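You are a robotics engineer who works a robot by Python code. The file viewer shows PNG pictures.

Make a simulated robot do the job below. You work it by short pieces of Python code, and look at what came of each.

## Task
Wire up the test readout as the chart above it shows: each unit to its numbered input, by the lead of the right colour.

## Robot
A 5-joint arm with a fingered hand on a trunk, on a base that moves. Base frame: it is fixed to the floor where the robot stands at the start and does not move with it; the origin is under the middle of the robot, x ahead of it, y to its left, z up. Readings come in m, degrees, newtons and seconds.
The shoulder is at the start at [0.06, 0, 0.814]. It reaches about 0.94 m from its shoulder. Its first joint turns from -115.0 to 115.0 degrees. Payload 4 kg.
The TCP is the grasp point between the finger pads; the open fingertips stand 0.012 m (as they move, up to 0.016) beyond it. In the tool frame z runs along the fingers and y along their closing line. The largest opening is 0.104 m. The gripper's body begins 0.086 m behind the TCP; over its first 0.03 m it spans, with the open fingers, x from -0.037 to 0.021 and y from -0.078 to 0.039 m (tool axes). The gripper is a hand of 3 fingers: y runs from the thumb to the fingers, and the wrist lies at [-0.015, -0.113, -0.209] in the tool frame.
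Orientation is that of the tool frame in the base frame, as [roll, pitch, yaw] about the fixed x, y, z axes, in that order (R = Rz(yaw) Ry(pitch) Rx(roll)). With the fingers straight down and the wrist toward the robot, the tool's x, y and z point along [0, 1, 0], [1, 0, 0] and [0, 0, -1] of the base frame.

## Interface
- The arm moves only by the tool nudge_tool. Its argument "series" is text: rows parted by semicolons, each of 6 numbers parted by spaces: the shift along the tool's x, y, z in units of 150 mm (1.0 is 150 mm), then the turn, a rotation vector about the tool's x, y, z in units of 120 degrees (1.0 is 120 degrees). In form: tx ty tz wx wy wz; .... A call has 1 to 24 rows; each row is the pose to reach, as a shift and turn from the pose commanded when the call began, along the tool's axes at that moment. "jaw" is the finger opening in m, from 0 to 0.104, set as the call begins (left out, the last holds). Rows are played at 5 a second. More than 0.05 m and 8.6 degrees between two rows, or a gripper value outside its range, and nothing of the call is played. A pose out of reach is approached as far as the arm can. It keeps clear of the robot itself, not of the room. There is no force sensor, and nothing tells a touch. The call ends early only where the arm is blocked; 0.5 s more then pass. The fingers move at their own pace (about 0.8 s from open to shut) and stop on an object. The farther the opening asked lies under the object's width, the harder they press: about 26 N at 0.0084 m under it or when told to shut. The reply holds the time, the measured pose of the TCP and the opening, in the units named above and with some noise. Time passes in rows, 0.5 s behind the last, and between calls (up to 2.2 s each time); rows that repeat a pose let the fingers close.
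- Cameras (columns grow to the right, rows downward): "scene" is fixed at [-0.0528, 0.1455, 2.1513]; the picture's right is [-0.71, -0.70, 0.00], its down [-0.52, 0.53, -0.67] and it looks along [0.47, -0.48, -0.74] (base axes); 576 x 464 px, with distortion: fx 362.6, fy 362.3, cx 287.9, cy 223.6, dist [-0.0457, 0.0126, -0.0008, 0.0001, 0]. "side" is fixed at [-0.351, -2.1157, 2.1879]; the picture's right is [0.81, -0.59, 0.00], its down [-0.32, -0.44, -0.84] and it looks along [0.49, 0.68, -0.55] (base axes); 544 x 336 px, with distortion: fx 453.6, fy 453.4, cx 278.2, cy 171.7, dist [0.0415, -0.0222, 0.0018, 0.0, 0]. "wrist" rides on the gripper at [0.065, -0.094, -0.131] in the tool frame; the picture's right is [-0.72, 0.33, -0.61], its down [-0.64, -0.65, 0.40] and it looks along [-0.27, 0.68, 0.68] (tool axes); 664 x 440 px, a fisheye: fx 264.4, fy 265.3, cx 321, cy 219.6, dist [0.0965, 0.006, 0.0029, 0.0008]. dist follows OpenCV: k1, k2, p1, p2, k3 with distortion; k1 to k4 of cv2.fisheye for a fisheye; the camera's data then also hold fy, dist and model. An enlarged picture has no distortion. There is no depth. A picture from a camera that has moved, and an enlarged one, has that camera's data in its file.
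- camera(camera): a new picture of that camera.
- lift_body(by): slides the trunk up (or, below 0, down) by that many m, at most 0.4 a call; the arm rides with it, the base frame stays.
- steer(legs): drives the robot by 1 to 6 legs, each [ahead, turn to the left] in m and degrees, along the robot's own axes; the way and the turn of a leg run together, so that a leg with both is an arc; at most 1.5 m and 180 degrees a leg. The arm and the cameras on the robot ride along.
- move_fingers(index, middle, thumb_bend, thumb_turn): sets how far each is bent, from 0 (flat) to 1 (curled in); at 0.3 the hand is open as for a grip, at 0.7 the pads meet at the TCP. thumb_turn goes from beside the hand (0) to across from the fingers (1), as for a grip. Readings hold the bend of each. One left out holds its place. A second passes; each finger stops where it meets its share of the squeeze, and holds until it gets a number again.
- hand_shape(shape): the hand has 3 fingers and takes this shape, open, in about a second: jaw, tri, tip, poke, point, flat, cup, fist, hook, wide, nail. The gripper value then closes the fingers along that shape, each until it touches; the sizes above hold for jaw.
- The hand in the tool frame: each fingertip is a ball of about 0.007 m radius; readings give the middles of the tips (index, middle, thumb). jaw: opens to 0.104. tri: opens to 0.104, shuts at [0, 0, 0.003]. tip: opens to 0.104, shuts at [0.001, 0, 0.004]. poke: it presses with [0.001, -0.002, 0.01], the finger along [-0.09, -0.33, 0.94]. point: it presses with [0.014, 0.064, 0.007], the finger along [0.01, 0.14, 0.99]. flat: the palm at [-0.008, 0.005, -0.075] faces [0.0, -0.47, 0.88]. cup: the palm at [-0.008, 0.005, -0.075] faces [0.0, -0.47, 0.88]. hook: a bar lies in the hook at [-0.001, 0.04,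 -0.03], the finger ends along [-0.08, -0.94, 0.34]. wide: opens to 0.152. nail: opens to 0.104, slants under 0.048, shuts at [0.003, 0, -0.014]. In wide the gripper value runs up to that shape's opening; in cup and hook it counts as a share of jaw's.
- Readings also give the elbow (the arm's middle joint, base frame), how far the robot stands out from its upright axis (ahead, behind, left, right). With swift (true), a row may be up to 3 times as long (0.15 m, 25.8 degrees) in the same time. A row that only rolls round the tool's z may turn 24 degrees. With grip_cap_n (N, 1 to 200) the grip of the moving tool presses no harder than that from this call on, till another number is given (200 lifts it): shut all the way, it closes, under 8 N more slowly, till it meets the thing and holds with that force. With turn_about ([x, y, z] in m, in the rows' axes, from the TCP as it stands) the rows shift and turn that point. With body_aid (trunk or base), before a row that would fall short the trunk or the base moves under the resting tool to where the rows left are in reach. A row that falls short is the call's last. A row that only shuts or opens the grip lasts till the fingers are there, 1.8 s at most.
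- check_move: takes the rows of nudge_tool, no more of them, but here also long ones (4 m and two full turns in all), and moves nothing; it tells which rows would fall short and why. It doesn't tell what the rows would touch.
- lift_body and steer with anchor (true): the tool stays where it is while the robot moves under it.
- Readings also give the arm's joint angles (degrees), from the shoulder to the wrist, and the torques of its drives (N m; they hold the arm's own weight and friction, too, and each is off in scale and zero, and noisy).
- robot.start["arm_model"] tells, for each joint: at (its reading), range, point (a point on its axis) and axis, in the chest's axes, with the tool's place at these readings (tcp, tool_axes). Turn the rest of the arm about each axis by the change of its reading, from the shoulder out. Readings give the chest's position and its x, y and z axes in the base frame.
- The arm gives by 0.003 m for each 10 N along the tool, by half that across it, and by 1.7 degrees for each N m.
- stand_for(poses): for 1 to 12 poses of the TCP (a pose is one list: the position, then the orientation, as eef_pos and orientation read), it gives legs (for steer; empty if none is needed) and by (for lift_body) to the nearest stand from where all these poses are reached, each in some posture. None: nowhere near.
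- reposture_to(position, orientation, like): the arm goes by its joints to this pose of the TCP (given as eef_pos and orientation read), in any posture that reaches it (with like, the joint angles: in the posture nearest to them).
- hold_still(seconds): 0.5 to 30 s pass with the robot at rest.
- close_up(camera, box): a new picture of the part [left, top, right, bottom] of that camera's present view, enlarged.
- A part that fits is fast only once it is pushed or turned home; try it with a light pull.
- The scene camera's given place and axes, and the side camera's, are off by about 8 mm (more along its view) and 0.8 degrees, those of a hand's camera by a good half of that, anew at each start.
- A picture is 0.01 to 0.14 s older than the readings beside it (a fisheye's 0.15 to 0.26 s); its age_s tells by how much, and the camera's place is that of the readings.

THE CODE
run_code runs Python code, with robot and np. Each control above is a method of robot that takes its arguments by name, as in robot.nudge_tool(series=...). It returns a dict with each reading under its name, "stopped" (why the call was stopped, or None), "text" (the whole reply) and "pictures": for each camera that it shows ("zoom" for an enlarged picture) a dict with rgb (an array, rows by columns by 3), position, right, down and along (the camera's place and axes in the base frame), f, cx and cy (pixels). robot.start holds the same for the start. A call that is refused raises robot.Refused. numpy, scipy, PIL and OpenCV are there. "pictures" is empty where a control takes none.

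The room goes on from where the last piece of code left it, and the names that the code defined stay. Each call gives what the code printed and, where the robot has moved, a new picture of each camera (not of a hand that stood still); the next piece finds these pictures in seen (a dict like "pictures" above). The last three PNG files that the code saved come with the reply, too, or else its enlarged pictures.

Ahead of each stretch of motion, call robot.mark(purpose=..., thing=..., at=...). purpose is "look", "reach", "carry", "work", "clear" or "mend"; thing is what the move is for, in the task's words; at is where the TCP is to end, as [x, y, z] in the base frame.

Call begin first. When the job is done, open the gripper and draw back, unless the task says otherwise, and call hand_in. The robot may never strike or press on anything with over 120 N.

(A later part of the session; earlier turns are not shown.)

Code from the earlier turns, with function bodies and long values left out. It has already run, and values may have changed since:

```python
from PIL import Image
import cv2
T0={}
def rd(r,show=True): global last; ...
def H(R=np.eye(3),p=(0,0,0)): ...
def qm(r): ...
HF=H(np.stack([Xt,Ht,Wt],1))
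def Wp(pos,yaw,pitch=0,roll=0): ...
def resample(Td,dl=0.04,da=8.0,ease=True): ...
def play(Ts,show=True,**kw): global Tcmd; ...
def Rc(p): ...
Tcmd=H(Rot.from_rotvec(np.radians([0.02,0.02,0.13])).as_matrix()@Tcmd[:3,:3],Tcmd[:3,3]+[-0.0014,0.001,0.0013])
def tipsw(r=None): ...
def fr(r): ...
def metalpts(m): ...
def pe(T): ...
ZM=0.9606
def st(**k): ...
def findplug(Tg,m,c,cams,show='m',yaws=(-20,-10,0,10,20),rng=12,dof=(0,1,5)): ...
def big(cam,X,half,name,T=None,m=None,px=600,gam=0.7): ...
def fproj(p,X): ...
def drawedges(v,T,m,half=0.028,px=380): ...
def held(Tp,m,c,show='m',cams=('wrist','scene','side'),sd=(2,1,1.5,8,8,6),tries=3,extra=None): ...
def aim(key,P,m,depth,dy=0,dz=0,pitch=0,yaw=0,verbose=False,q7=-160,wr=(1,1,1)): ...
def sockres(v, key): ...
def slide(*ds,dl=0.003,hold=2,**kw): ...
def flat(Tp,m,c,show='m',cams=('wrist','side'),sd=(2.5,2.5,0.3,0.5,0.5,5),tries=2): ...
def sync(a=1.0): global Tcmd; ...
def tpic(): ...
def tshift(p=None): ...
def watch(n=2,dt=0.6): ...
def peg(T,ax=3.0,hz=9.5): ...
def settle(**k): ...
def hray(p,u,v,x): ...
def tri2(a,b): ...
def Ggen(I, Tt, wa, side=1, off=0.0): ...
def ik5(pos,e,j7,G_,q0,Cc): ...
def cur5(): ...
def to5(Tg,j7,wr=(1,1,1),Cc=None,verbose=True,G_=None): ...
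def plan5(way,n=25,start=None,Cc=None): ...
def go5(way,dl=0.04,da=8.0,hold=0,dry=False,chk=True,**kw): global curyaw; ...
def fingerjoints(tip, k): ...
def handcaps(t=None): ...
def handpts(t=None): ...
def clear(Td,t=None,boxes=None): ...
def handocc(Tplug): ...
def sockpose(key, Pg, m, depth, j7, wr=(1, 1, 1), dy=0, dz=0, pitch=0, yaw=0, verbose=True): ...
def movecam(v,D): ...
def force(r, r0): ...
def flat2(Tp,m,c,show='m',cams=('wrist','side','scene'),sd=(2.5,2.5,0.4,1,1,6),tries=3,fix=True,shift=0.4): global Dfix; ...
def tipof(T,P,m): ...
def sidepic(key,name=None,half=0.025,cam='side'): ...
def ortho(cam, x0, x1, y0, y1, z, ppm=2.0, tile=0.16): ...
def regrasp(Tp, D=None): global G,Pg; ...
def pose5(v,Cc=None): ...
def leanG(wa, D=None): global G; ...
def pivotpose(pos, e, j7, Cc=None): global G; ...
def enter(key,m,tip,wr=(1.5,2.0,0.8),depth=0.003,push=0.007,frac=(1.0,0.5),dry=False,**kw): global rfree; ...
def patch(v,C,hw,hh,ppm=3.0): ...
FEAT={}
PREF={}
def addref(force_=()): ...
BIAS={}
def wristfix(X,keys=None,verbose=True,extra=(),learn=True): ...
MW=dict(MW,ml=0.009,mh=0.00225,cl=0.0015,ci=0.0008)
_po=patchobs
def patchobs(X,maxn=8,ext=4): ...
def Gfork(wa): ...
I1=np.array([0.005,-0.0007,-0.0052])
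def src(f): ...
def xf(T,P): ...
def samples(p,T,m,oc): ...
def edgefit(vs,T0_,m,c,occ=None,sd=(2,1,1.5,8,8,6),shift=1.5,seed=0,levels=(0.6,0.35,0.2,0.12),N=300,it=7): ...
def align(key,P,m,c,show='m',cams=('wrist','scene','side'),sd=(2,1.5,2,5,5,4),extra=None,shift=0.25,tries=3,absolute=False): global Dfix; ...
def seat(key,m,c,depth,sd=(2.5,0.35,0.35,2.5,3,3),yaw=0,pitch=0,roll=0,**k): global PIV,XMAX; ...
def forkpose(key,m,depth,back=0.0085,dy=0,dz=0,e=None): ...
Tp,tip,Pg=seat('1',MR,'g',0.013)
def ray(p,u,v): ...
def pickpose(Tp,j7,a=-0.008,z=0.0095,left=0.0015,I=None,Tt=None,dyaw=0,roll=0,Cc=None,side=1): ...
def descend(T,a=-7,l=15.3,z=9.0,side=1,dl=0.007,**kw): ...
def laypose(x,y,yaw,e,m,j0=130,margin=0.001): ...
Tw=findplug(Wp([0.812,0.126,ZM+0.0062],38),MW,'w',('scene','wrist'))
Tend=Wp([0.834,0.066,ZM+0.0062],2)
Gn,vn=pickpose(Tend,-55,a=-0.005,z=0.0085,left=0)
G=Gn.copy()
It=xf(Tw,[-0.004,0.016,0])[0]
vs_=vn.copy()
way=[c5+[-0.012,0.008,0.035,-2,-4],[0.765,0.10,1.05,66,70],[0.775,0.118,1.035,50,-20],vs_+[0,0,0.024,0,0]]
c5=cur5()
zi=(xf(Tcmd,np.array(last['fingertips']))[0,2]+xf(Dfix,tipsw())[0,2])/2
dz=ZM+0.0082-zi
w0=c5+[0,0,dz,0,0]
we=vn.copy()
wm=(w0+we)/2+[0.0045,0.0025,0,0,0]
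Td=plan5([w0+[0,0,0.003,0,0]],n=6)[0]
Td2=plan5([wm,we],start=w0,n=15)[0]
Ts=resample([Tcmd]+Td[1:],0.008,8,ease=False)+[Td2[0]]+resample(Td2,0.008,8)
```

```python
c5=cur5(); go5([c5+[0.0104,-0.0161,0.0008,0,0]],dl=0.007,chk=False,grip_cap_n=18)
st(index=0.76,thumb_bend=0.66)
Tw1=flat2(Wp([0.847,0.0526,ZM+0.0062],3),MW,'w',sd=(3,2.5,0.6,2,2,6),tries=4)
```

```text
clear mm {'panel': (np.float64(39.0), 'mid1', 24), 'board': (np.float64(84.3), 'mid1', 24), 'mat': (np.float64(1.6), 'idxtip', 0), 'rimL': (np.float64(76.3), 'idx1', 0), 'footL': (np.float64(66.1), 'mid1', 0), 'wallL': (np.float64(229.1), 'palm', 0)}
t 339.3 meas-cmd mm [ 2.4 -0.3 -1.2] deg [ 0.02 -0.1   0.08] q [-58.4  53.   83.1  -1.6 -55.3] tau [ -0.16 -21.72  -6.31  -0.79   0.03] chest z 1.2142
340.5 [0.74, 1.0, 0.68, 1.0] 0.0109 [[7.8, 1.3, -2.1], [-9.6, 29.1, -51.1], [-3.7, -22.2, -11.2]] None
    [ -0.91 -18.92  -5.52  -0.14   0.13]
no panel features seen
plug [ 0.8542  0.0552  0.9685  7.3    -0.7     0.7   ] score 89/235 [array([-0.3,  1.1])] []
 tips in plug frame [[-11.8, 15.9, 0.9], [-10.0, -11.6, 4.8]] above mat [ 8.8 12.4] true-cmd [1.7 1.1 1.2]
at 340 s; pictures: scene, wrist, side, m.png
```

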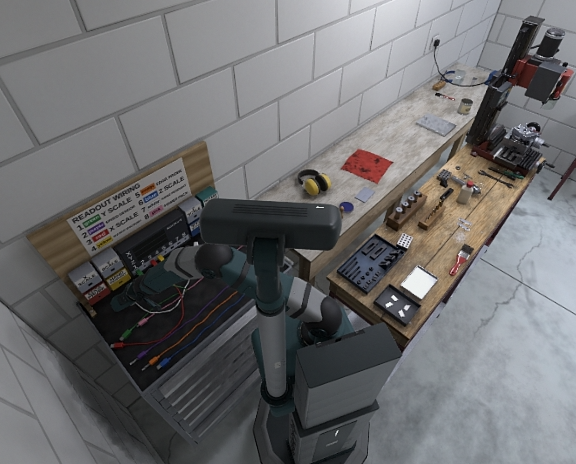

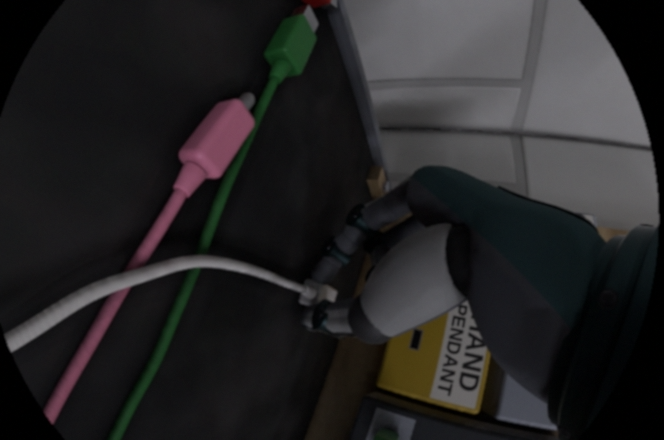

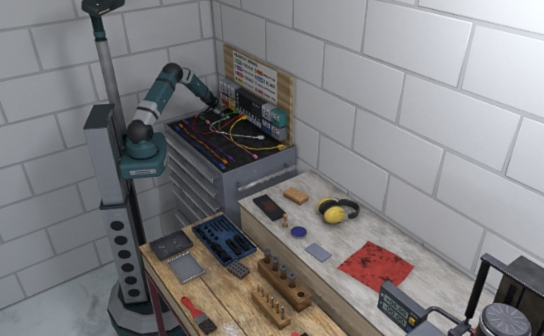

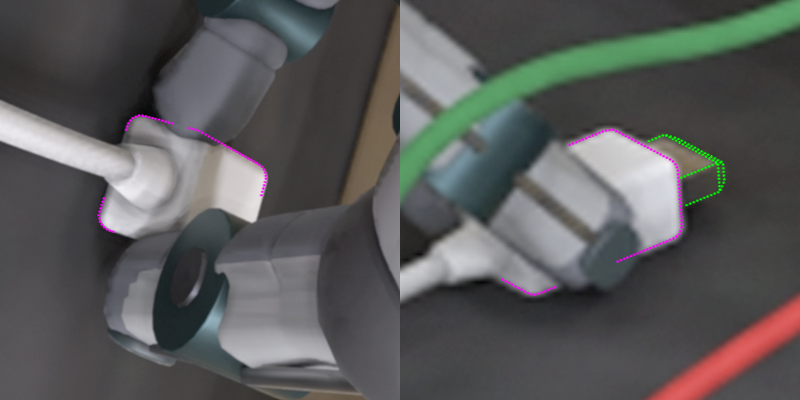

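```python
regrasp(Tw1,Dfix)
v1,T1_=sockpose('HAND',Pg,MW,-0.004,-55)
print(np.round(v1,4),pe(T1_@G@Pg),clear([T1_])['panel'],clear([H(p=[0.010,0,0])@T1_])['panel'])
```

```text
w in plug frame [ 0.648  0.272 -0.711] pinch a,u [-10.9   2.9]
q [-57.3  47.6  80.3   7.6 -51. ] res r,p,y [3.  1.7 3.2] mm [ 0. -0. -0.]
[  0.8541   0.0484   1.0341  45.5614 -51.0275] [0.8649 0.0491 1.0309 3.2    1.6    3.    ] (np.float64(21.8), 'mid1', 0) (np.float64(11.8), 'mid1', 0)
at 340 s; pictures: none, as the robot has not moved
```

```python
robot.mark(purpose='carry',thing='white lead, left plug, to the HAND PENDANT',at=[0.862,0.05,1.034])
c5=cur5(); v1[0]-=0.001
go5([c5+[-0.001,0,0.014,0.3,0.5],(c5+v1)/2+[-0.002,0,0.01,0,0],v1+[-0.003,0,0,0,0],v1],dl=0.02,hold=2,chk=False)
fr(last)
Tp,tip,Pg=align('HAND',Pg,MW,'w')
```

```text
clear mm {'panel': (np.float64(22.8), 'mid1', 99), 'board': (np.float64(68.8), 'mid1', 99), 'mat': (np.float64(0.6), 'idxtip', 0), 'rimL': (np.float64(90.5), 'idx1', 0), 'footL': (np.float64(72.1), 'idx1', 0), 'wallL': (np.float64(244.2), 'palm', 14)}
t 341.9 meas-cmd mm [ 1.3  0.7 -2.2] deg [-0.05 -0.21  0.08] q [-57.3  47.7  80.3   7.3 -51.1] tau [ -0.14 -21.34  -6.96  -0.85   0.06] chest z 1.2142
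341.9 [0.74, 1.0, 0.68, 1.0] 0.0107 [[7.8, 1.3, -2.1], [-9.6, 29.1, -51.1], [-2.9, -20.7, -10.7]] None
no panel features seen
tip-socket mm [-3.2  3.7 -1.4] ypr [7.1 2.3 7.8] score 56/208 in G [ 0.0116  0.0015 -0.0019  3.7     1.1     4.7   ] others [(55, [-3.4, 3.4, -1.5], [7.0, 3.1, 5.8]), (54, [-3.4, 4.9, -3.0], [8.1, 6.0, 5.3])]
at 342 s; pictures: scene, wrist, side, m.png
```

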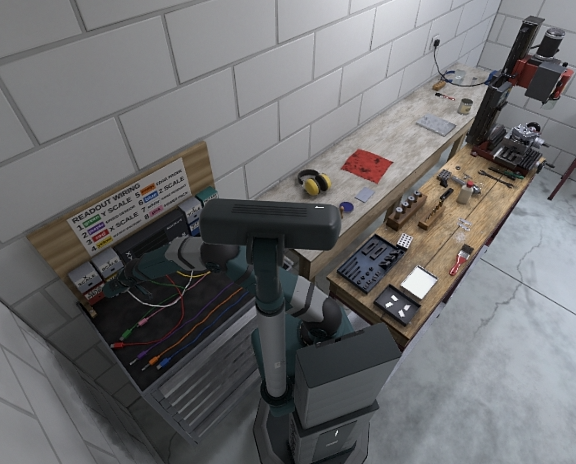

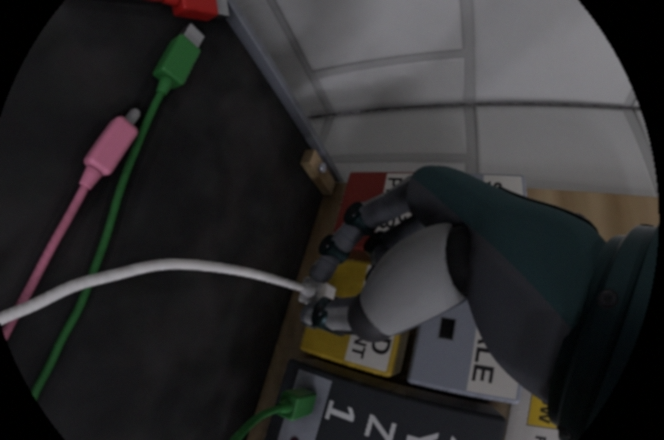

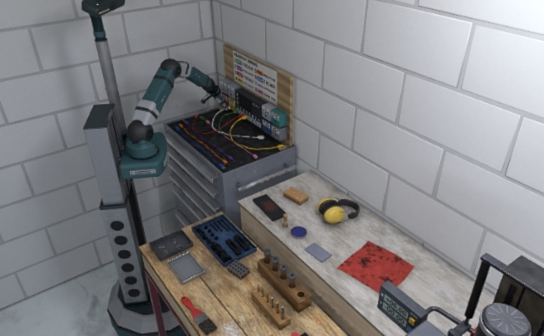

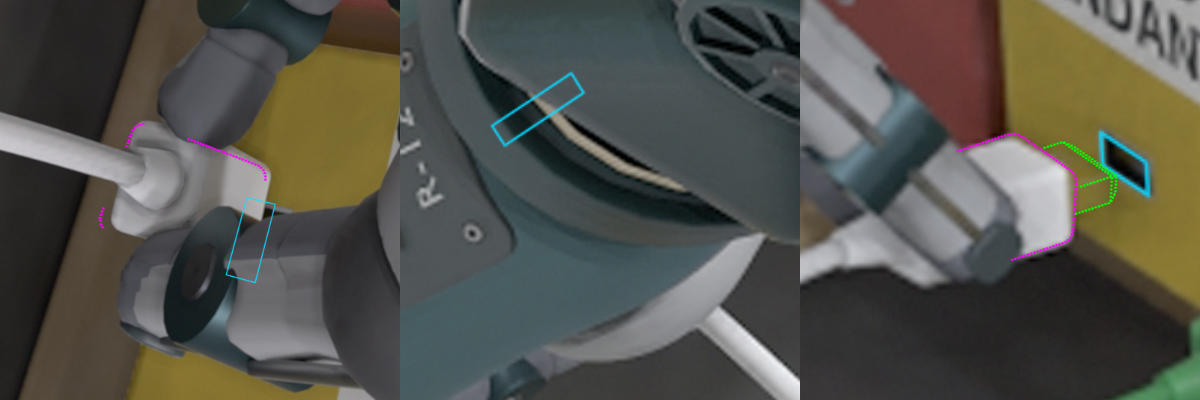

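```python
print({k:(np.round(v[0],3).tolist(),v[1],v[2]) for k,v in FEAT.items()}); print(list(PREF), BIAS)
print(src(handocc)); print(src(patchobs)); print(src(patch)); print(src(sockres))
before=set(PREF); addref(); print('new',[k for k in PREF if k not in before])
big('wrist',np.array([0.892,0.03,1.07]),0.07,'b1',px=700)
```

```text
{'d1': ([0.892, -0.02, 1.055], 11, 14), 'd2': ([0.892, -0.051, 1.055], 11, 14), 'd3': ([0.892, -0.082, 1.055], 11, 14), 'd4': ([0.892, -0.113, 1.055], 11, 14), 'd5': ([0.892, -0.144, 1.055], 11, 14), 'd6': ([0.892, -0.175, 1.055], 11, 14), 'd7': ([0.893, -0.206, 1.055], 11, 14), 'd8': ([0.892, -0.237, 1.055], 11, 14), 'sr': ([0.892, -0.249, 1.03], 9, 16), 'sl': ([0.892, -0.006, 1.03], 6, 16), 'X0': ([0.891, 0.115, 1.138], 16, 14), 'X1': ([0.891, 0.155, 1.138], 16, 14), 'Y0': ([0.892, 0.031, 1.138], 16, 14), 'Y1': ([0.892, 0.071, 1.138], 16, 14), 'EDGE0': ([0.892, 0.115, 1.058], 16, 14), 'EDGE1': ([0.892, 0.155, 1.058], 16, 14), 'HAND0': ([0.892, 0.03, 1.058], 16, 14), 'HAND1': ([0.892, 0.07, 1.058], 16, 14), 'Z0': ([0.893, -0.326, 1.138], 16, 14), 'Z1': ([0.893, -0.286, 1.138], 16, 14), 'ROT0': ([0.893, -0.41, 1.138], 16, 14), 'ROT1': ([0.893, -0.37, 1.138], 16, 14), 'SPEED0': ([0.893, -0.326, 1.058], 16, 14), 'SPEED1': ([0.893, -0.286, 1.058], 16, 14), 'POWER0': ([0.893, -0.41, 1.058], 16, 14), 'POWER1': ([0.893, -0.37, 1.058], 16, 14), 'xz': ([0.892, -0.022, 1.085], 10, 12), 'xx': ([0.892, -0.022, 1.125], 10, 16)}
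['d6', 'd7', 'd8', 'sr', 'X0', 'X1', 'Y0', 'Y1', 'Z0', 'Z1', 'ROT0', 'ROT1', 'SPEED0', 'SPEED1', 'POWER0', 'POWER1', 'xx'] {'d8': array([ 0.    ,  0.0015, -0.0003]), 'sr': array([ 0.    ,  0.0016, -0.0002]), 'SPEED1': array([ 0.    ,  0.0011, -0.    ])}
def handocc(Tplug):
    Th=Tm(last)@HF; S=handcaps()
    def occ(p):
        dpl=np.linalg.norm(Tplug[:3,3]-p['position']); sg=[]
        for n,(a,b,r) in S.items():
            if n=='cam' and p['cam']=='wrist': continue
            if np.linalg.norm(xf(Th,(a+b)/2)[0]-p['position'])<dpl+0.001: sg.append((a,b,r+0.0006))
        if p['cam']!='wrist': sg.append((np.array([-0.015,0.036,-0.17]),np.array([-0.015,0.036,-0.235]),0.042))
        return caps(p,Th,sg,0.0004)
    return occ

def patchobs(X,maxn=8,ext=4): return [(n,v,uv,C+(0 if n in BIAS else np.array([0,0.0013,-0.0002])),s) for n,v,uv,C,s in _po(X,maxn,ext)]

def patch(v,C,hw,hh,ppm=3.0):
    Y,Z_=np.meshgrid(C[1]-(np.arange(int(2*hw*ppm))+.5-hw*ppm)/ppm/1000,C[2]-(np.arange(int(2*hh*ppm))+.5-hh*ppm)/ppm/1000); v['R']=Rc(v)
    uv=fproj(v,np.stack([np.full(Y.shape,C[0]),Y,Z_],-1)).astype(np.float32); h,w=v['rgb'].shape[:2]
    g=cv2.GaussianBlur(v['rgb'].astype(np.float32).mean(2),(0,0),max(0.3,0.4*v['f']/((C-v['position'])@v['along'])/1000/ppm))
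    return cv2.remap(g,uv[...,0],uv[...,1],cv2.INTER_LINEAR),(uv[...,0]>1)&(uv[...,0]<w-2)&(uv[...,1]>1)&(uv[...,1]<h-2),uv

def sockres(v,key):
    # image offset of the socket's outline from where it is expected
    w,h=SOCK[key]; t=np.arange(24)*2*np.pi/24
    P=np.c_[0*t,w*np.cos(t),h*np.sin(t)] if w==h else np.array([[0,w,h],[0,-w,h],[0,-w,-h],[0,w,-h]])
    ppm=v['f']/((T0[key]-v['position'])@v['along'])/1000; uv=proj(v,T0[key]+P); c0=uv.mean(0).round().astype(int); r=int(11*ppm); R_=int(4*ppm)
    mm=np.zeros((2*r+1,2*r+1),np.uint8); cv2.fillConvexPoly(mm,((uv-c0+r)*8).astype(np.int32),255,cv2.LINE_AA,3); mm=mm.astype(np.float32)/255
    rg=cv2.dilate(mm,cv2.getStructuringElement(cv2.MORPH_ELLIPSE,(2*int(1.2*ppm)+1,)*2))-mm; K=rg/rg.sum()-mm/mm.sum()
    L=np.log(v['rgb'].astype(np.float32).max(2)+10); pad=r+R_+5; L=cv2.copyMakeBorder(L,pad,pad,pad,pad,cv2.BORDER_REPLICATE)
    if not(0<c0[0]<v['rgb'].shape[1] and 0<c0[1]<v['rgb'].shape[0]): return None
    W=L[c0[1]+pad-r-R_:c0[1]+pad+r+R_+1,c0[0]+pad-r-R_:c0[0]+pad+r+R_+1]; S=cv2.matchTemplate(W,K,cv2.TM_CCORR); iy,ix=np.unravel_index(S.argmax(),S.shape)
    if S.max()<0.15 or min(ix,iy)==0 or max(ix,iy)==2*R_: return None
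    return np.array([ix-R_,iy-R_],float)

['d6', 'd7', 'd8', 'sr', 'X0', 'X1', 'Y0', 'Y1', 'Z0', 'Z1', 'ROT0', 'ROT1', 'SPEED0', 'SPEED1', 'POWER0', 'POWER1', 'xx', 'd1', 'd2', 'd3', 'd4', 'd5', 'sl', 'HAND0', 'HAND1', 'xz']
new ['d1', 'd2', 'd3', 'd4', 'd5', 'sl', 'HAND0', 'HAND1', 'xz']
at 342 s; pictures: h1.png, b1.png
```

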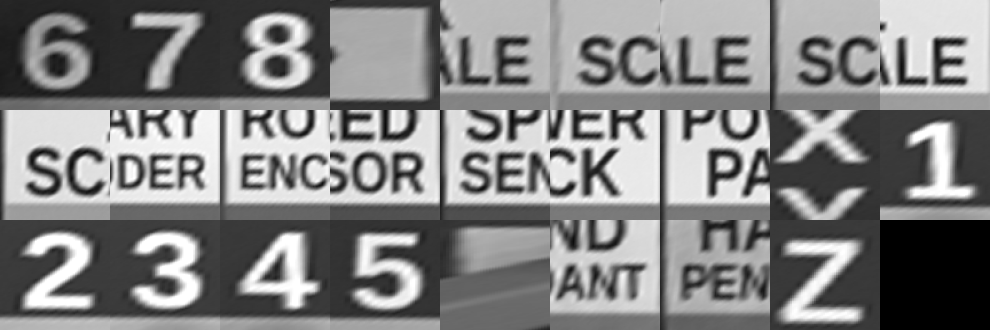

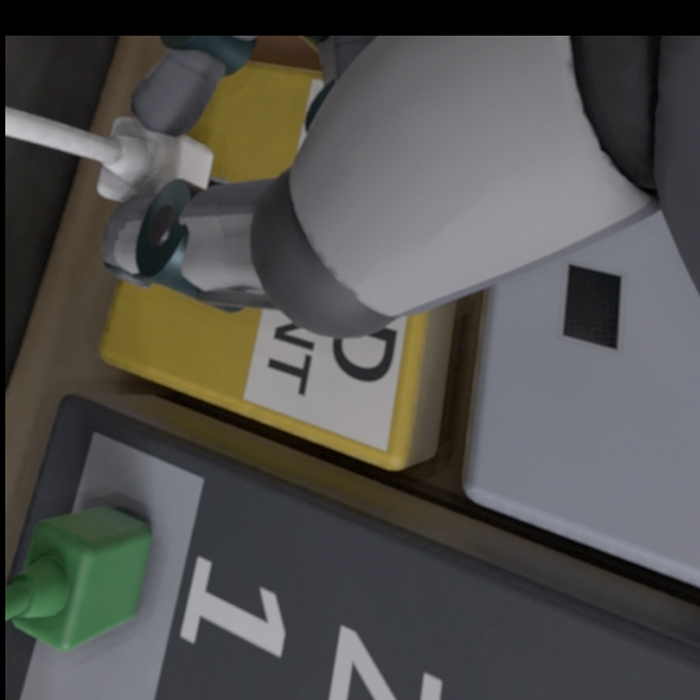

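```python
PREF.pop('sl'); FEAT.pop('sl'); FORCEK=['Y']
exec(src(wristfix).replace("if oc[uv[:,1].astype(int),uv[:,0].astype(int)].any(): continue","if k not in FORCEK and oc[uv[:,1].astype(int),uv[:,0].astype(int)].any(): continue"),globals())
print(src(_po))
Tp,tip,Pg=align('HAND',Pg,MW,'w',cams=('wrist','side'),tries=5)
```

```text
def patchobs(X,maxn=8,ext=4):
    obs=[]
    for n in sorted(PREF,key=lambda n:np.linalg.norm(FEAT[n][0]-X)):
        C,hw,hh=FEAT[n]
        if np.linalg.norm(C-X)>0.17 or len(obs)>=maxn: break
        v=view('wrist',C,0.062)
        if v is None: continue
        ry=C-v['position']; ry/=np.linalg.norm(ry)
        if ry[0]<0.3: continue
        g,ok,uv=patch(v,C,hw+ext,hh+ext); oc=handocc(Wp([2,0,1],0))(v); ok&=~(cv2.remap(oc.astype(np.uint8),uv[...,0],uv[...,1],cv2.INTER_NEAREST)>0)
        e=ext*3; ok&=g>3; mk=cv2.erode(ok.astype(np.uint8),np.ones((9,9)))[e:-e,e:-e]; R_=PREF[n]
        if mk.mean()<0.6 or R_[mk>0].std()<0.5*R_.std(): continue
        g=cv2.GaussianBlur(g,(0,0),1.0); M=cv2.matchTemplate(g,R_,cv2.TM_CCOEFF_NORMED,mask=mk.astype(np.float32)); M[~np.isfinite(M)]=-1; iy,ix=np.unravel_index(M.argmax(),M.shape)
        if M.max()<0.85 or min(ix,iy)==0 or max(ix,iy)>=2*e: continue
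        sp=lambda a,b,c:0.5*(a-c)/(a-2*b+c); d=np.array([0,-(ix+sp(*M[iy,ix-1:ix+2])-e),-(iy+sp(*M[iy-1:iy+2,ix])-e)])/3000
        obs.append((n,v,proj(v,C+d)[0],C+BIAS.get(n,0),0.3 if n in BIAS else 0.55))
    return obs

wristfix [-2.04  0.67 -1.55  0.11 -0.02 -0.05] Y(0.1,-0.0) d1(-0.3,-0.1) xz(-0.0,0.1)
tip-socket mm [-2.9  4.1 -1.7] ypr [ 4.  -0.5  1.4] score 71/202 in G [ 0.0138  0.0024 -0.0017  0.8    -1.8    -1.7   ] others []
at 342 s; pictures: m.png
```

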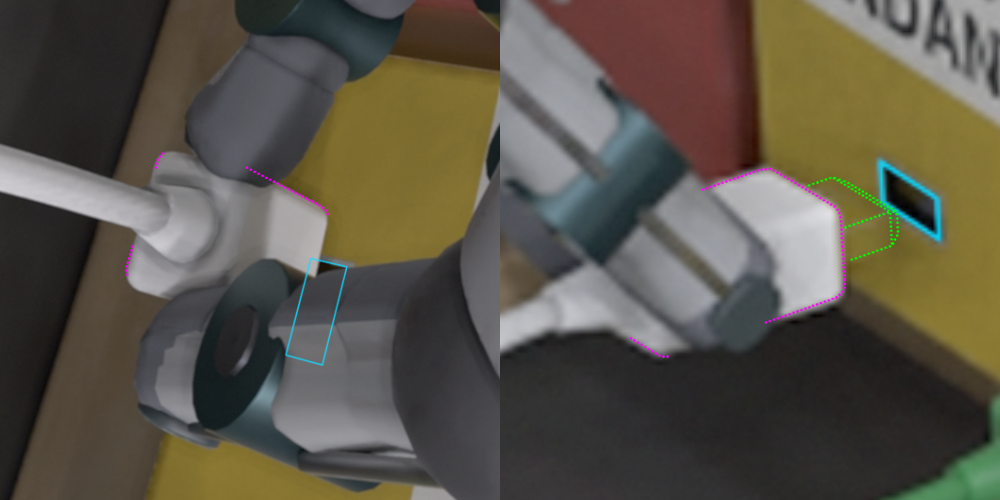

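```python
enter('HAND',MW,tip,depth=-0.002,push=0,wr=(1.5,1.5,1.2))
Tp,tip,Pg=align('HAND',Pg,MW,'w',cams=('wrist','side'),sd=(1.5,1.2,1.2,3,3,3),tries=4)
```

```text
cmd-true [ 0.7 -1.4  3.7] e,j7 [ 45.6 -51.1] entry ypr [ 3.7 -0.2  1.3] shift mm 2.4 0.1 clear at end (np.float64(21.7), 'mid1', 0)
t 343.0 meas-cmd mm [ 0.9  0.9 -1.2] deg [-0.06  0.11  0.07] q [-57.1  47.5  80.3   7.9 -51.1] tau [ -0.75 -20.65  -6.9   -0.74   0.13] chest z 1.2142
343.0 [0.74, 1.0, 0.68, 1.0] 0.0107 [[7.8, 1.3, -2.1], [-9.6, 29.1, -51.1], [-2.9, -20.7, -10.7]] None
F [ 0.5 -0.8  0.6]
wristfix [-1.72  0.36 -0.06 -0.1   0.05 -0.13] Y(0.1,0.0) EDGE(-0.1,0.1) 2(-0.2,-0.0) d1(0.2,-0.2) xz(0.3,0.0)
tip-socket mm [-2.8  0.2 -0.5] ypr [3.9 0.1 0.4] score 91/220 in G [ 0.0132  0.0024 -0.0044  1.1    -1.6    -2.5   ] others []
at 343 s; pictures: scene, wrist, side, m.png
```

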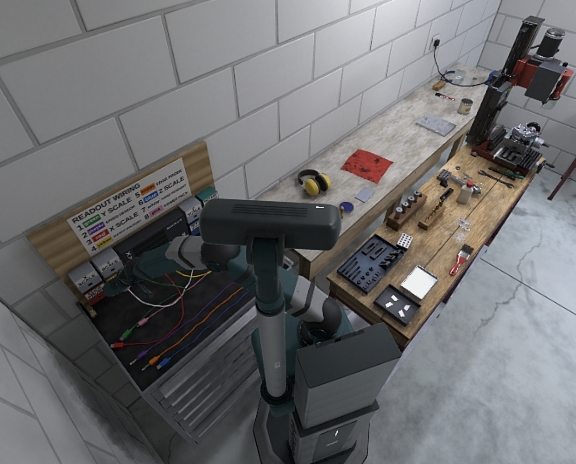

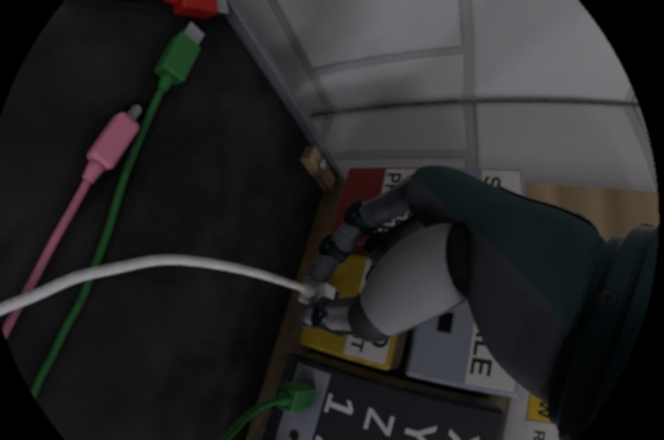

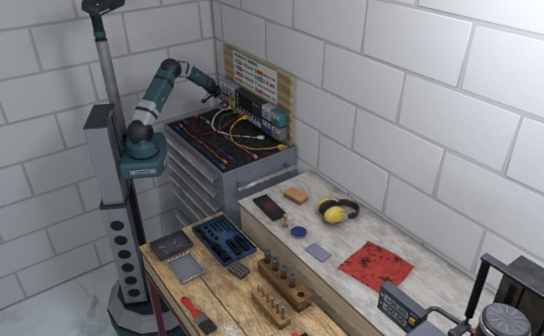

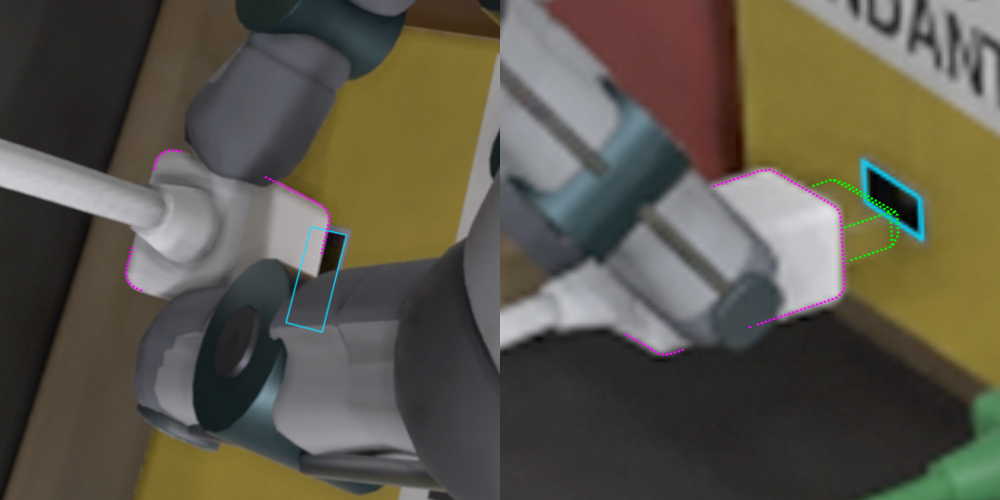

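```python
q=big('side',T0['HAND']+[-0.005,0,0],0.014,'b1',px=640,gam=0.8)
im=q['rgb'].copy(); q['R']=Rc(q)
for p_ in metalpts(MW): cv2.circle(im,tuple(np.round(fproj(q,xf(Tp,p_))[0]).astype(int)),2,(0,255,0),-1)
Image.fromarray(im).save('b2.png')
```

```text
at 343 s; pictures: b1.png, b2.png
```

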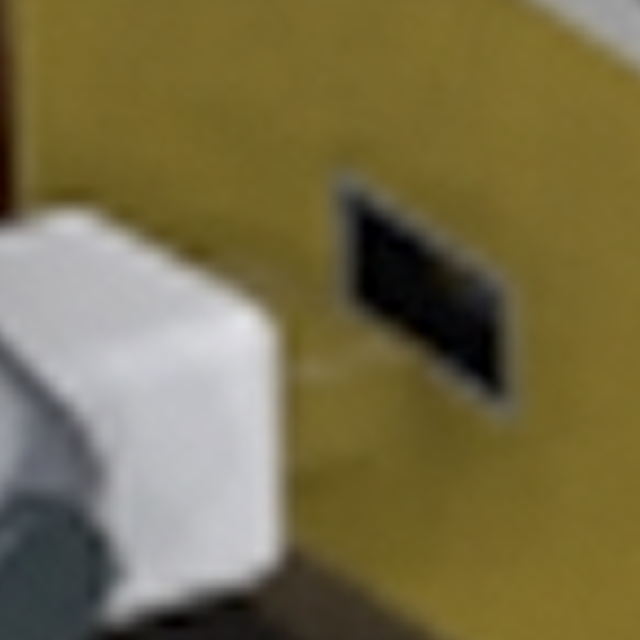

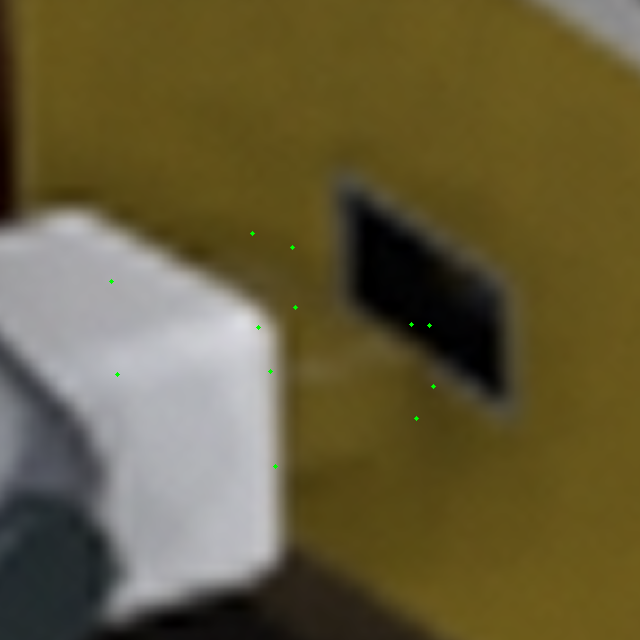

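```python
print(fproj(q,T0['HAND']+np.array([[0,0,0],[0,.0065,.0027],[0,-.0065,.0027],[0,-.0065,-.0027],[0.001,0,0],[0,0.001,0],[0,0,0.001]])).round(1))
g=q['rgb'].astype(np.float32); b=g[...,2]-0.2*g[...,1]; b=cv2.GaussianBlur(b,(0,0),4); s=cv2.GaussianBlur(g.mean(2),(0,0),4)
im=np.hstack([np.clip((b-np.percentile(b,5))*8,0,255),np.clip((s-45)*5,0,255)]).astype(np.uint8); Image.fromarray(im).save('b1.png')
```

```text
[[418.  290.8]
 [336.9 183.6]
 [491.9 285.3]
 [499.2 398.3]
 [437.5 285. ]
 [406.  283. ]
 [416.6 269.9]]
at 343 s; pictures: b1.png
```

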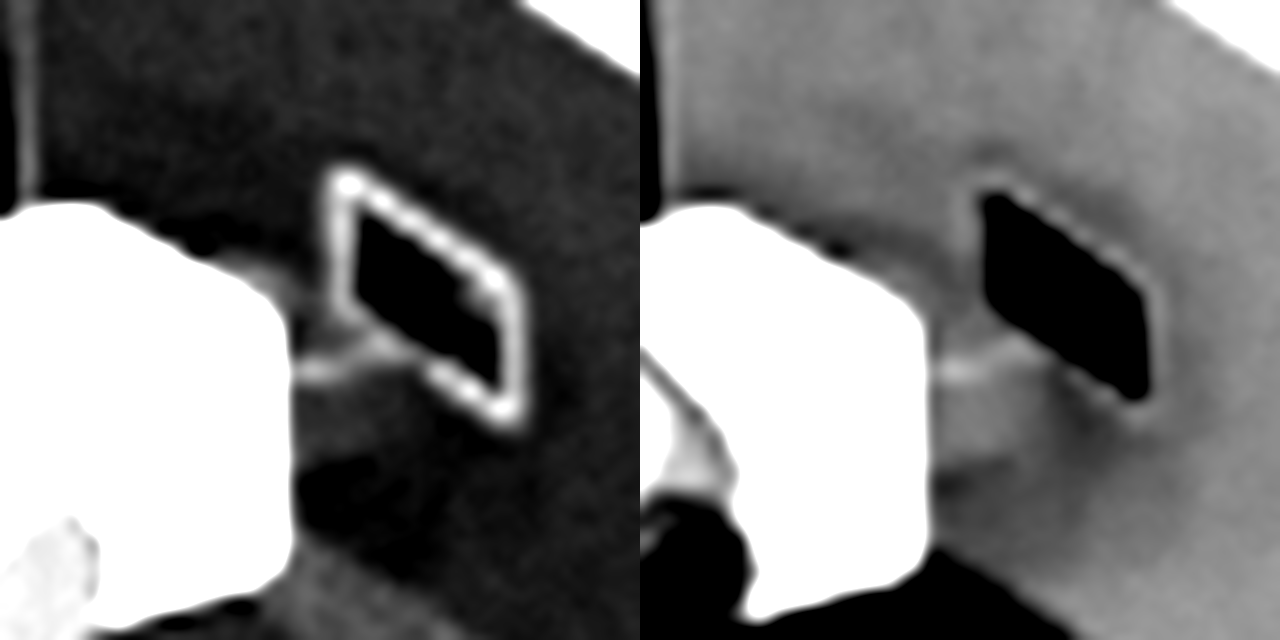

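```python
robot.mark(purpose='work',thing='white plug into the HAND PENDANT',at=[0.866,0.05,1.034])
rfree=last
slide([0.002,0,0.0005],[0.0036,0,0],[0.002,0.0013,0],[0.003,0.0006,0],dl=0.002,hold=1); fr(last); print(force(last,rfree))
Tp,tip,Pg=seat('HAND',MW,'w',0.005,cams=('wrist','side'),sd=(2.5,0.5,0.5,3,4,4),yaw=2)
```

```text
t 344.9 meas-cmd mm [-1.  -0.7 -0.4] deg [-0.18  0.04  0.01] q [-56.8  48.8  77.5   9.5 -51.2] tau [  2.05 -21.83  -8.95  -1.8   -0.15] chest z 1.2133
344.9 [0.74, 1.0, 0.68, 1.0] 0.0106 [[7.8, 1.3, -2.1], [-9.6, 29.1, -51.1], [-2.1, -20.5, -10.5]] None
[-6.6  1.  -0.3]
wristfix [-2.44  0.2  -0.7   0.02  0.03  0.14] Y(-0.1,0.0) EDGE(-0.0,-0.1) d1(-0.0,-0.0) xz(0.2,0.1)
tip-socket mm [4.4 0.5 0.4] ypr [1.7 0.6 1.3] score 74/147 in G [ 0.0125  0.0035 -0.0041 -1.4    -1.1    -1.4   ] others []
 tips in plug frame [[-13.6, 11.9, 2.7], [-29.8, 17.2, 59.1], [-11.9, -13.3, 5.2]] (np.float64(12.1), 'mid1', 0)
at 345 s; pictures: scene, wrist, side, m.png
```

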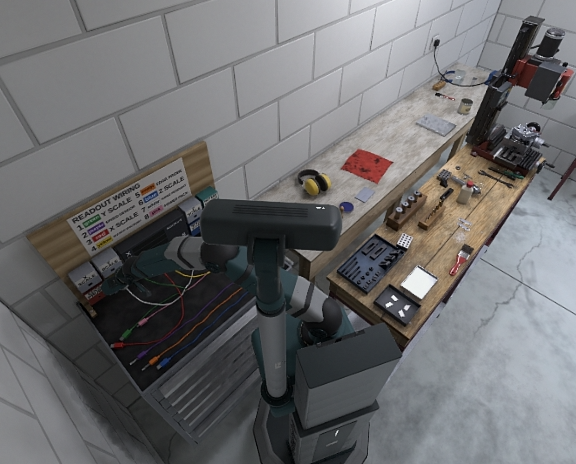

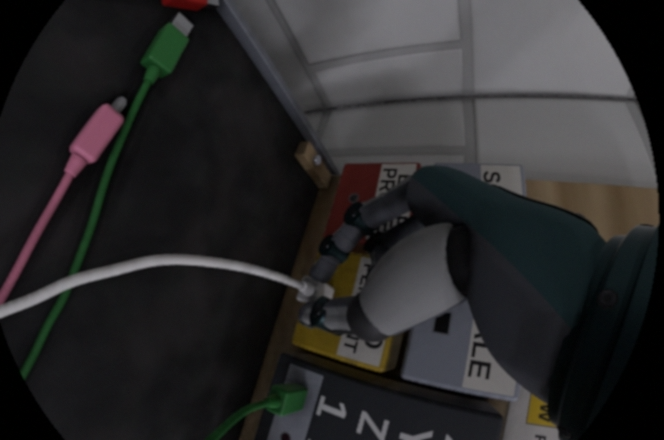

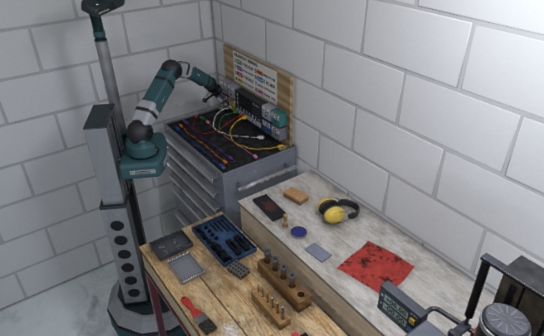

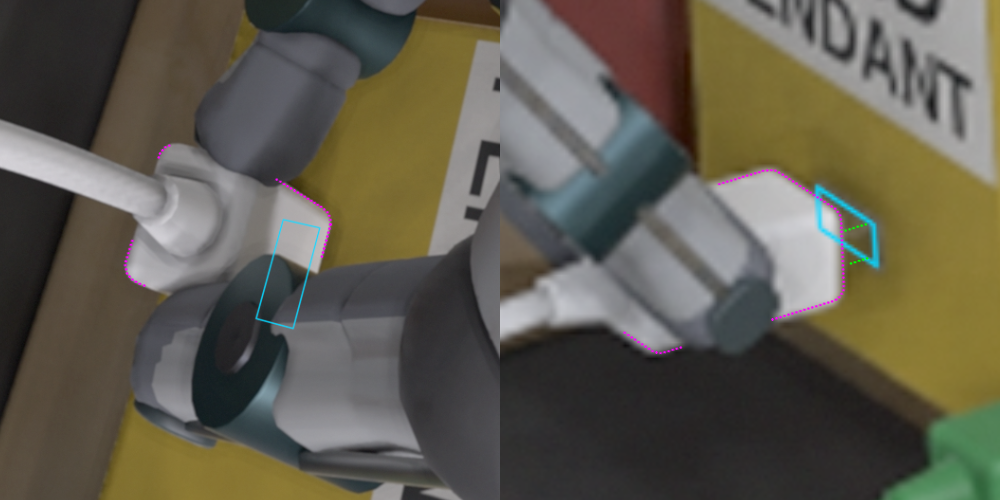

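```python
slide([0.002,0.0007,0],[0.005,0,0],dl=0.0025,hold=1); fr(last); print(force(last,rfree))
Tp,tip,Pg=seat('HAND',MW,'w',0.007,cams=('wrist','side'))
```

```text
t 345.8 meas-cmd mm [-3.  -0.5  0.7] deg [-0.38  0.22 -0.15] q [-56.6  49.7  75.8  10.5 -51.2] tau [  4.67 -22.07 -11.34  -2.95  -0.39] chest z 1.2144
345.8 [0.74, 1.0, 0.68, 1.0] 0.0106 [[7.8, 1.3, -2.1], [-9.6, 29.1, -51.1], [0.5, -22.3, -10.8]] None
[-14.2   1.2   0.5]
wristfix [-3.2   0.28 -0.4   0.1   0.04  0.18] Y(0.0,0.1) EDGE(-0.1,-0.1) d1(-0.1,-0.1) xz(0.1,-0.0)
tip-socket mm [5.8 0.3 0.4] ypr [0.1 0.9 1.2] score 73/140 in G [ 0.0096  0.0031 -0.0055 -2.8    -1.2    -1.4   ] others []
 tips in plug frame [[-11.0, 12.1, 4.1], [-27.4, 17.0, 60.4], [-10.9, -14.1, 4.5]] (np.float64(7.0), 'mid1', 0)
at 346 s; pictures: scene, wrist, side, m.png
```

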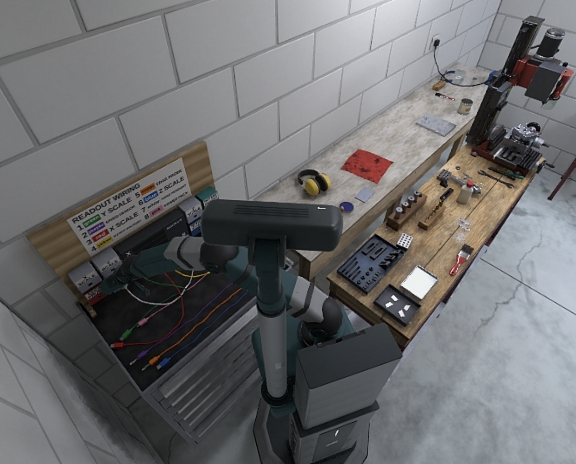

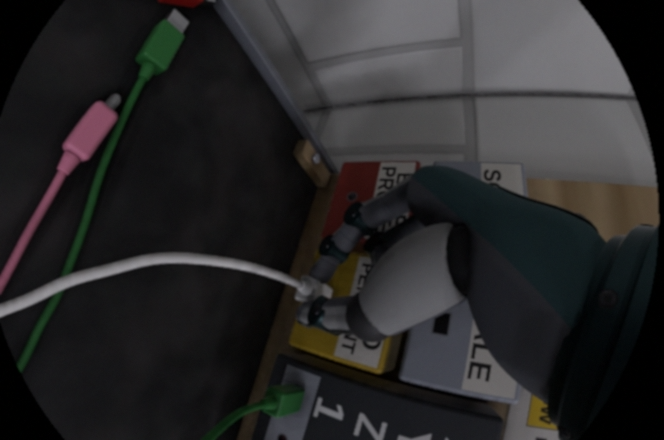

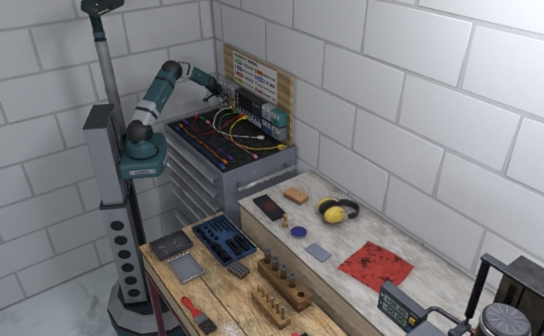

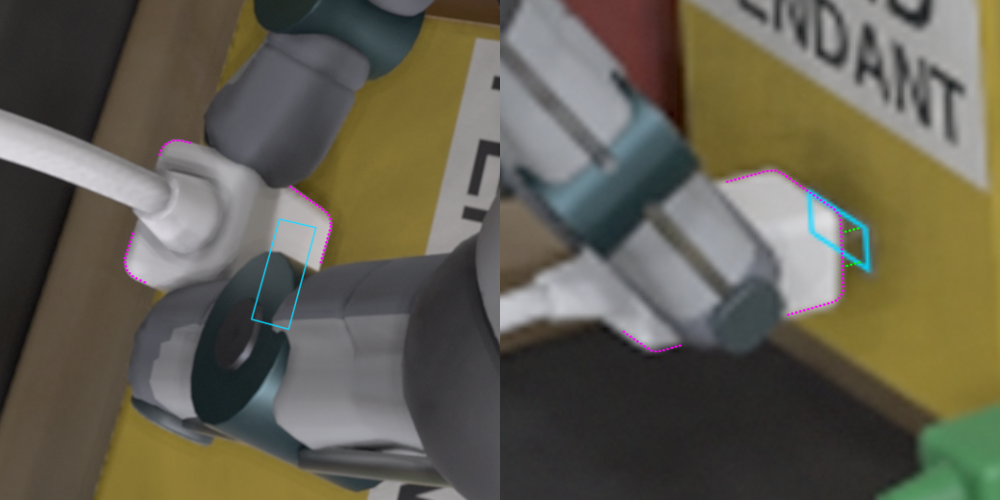

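```python
def tofork(key,m,depth,e=50,dy=-0.001,dz=0.0008,back=0.008,side=1):
    vf=forkpose(key,m,depth,back=back,e=e,dy=dy,dz=dz); c5=cur5(); print(np.round(c5,4),np.round(vf,4))
    w1=np.r_[vf[0]+0.0035,c5[1]+0.0005*side,0.5*(c5[2]+vf[2]),0.4*c5[3]+0.6*vf[3],0.4*c5[4]+0.6*vf[4]]
    go5([w1,vf],dl=0.005,da=5,chk=False,grip_cap_n=2.5)
    slide([0.0005,0,0],hold=0,grip_cap_n=18)
    st(index=0.76,thumb_bend=0.67)
tofork('HAND',MW,0.0058); rfree=last
Tp,tip,Pg=seat('HAND',MW,'w',0.006,cams=('wrist','side'))
```

```text
fork tips from rear face [[-8.3, 8.8, 1.4], [-7.8, -10.8, 0.2]] dj 4 (np.float64(9.7), 'mid1', 0)
[  0.8716   0.047    1.0363  45.6845 -51.4091] [  0.8525   0.0464   1.0307  50.     -47.4091]
clear mm {'panel': (np.float64(4.0), 'mid1', 0), 'board': (np.float64(50.0), 'mid1', 0), 'mat': (np.float64(60.9), 'thumbtip', 49), 'rimL': (np.float64(123.7), 'idx1', 49), 'footL': (np.float64(97.3), 'idx1', 49), 'wallL': (np.float64(248.7), 'palm', 33)}
t 347.5 meas-cmd mm [ 1.2 -0.1 -0.4] deg [-0.02  0.05  0.26] q [-57.   49.4  75.6  14.9 -47.5] tau [ -0.89 -21.2   -7.22  -0.88   0.14] chest z 1.2143
t 348.0 meas-cmd mm [ 1.  -0.3 -0.1] deg [-0.02  0.05  0.16] q [-57.   49.4  75.6  14.9 -47.5] tau [ -1.1  -21.05  -8.14  -1.1    0.09] chest z 1.2143
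349.0 [0.76, 1.0, 0.7, 1.0] 0.002 [[6.2, -1.0, -8.4], [-9.6, 29.1, -51.1], [-0.1, -18.2, -6.9]] None
    [ -1.55 -20.46  -7.87  -1.23   0.11]
wristfix [-2.05  0.48 -0.37 -0.02  0.08  0.05] Y(0.2,0.1) EDGE(-0.1,-0.0) 2(0.0,0.1) d1(-0.2,-0.4) xz(-0.1,-0.4)
tip-socket mm [ 2.8 -0.1 -0.1] ypr [ 4.5 -9.   2.7] score 55/152 in G [  0.0207   0.0016  -0.0018   5.1    -15.5     -0.9   ] others []
 tips in plug frame [[-21.6, 11.9, 10.7], [-20.5, 23.7, 63.9], [-19.4, -5.6, 5.5]] (np.float64(17.5), 'mid1', 0)
at 349 s; pictures: scene, wrist, side, m.png
```

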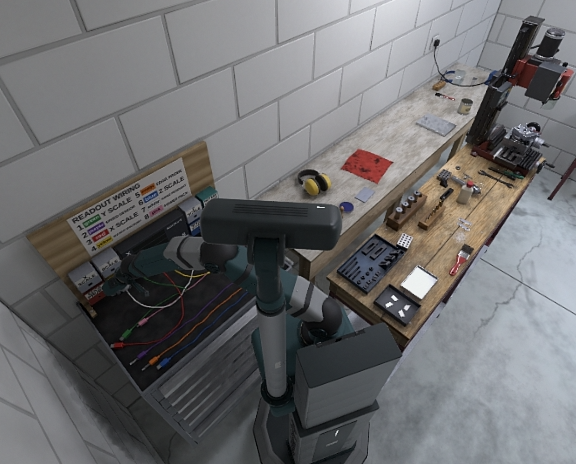

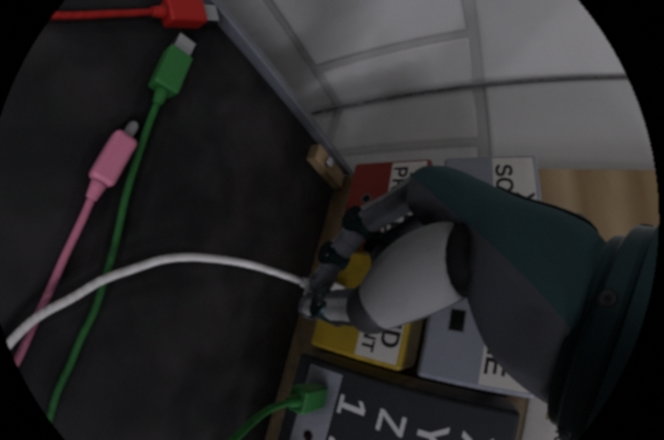

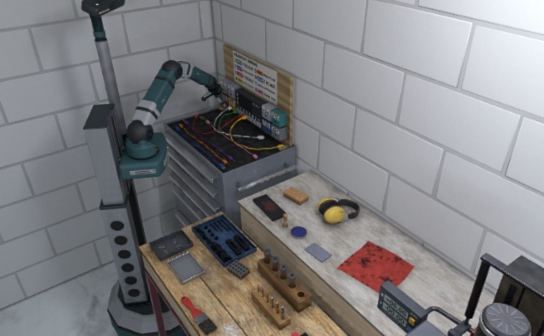

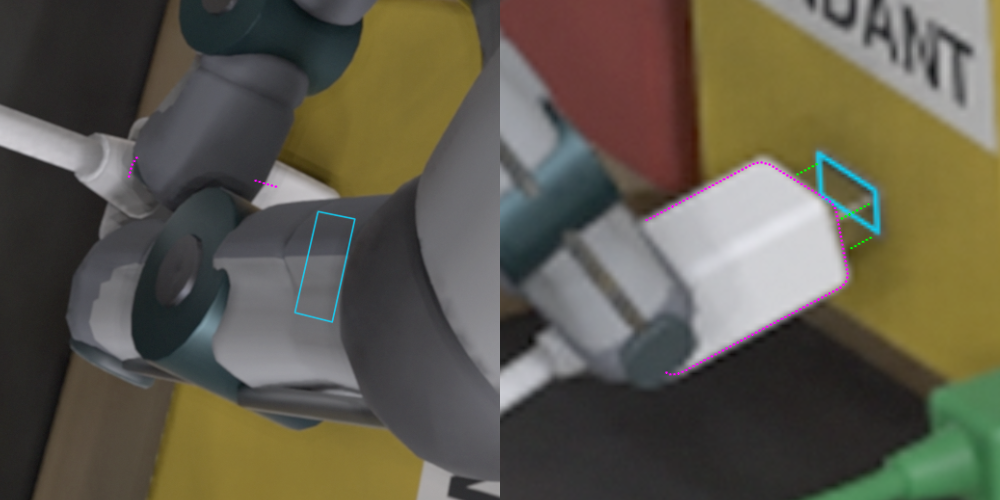

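```python
for y_,p_ in ((-4,-12),(0,-10),(-8,-14)):
    Tp,tip,Pg_=seat('HAND',MW,'w',0.004,cams=('wrist','side'),sd=(2,0.4,0.4,4,4,4),yaw=y_,pitch=p_)
qa=big('wrist',T0['HAND']+[-0.02,0,-0.003],0.03,'b1',px=700); qb=big('side',T0['HAND']+[-0.02,0,-0.003],0.032,'b2',px=700)
```

```text
wristfix [-2.06  0.48 -0.37 -0.02  0.07  0.05] EDGE(-0.1,-0.0) Y(0.2,0.1) 2(0.0,0.1) d1(-0.2,-0.4) xz(-0.1,-0.4)
tip-socket mm [ 4.2 -0.2  0.6] ypr [ -5.3 -15.8   5.9] score 78/155 in G [  0.0229   0.0052  -0.0037  -4.6    -22.8      3.4   ] others []
 tips in plug frame [[-22.6, 5.1, 16.0], [-16.7, 18.5, 68.6], [-18.5, -12.0, 10.8]] (np.float64(17.5), 'mid1', 0)
wristfix [-2.05  0.48 -0.37 -0.02  0.07  0.05] Y(0.2,0.1) EDGE(-0.1,-0.0) 2(0.0,0.1) d1(-0.2,-0.4) xz(-0.1,-0.4)
tip-socket mm [ 4.2 -0.   0.6] ypr [ -4.6 -15.4   5.7] score 75/152 in G [  0.0229   0.0051  -0.0036  -4.     -22.3      3.1   ] others [(74, [3.8, -0.0, 0.4], [-1.5, -13.7, 5.3])]
 tips in plug frame [[-22.7, 5.5, 15.7], [-17.1, 18.7, 68.3], [-18.7, -11.7, 10.5]] (np.float64(17.5), 'mid1', 0)
wristfix [-2.06  0.48 -0.37 -0.02  0.07  0.05] EDGE(-0.1,-0.0) Y(0.2,0.1) 2(0.0,0.1) d1(-0.2,-0.4) xz(-0.1,-0.4)
tip-socket mm [ 4.2 -0.3  0.7] ypr [ -5.7 -16.2   6. ] score 77/153 in G [  0.023    0.0053  -0.0038  -5.1    -23.2      3.5   ] others []
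 tips in plug frame [[-22.6, 4.9, 16.3], [-16.4, 18.3, 68.8], [-18.3, -12.2, 11.0]] (np.float64(17.5), 'mid1', 0)
at 349 s; pictures: m.png, b1.png, b2.png
```

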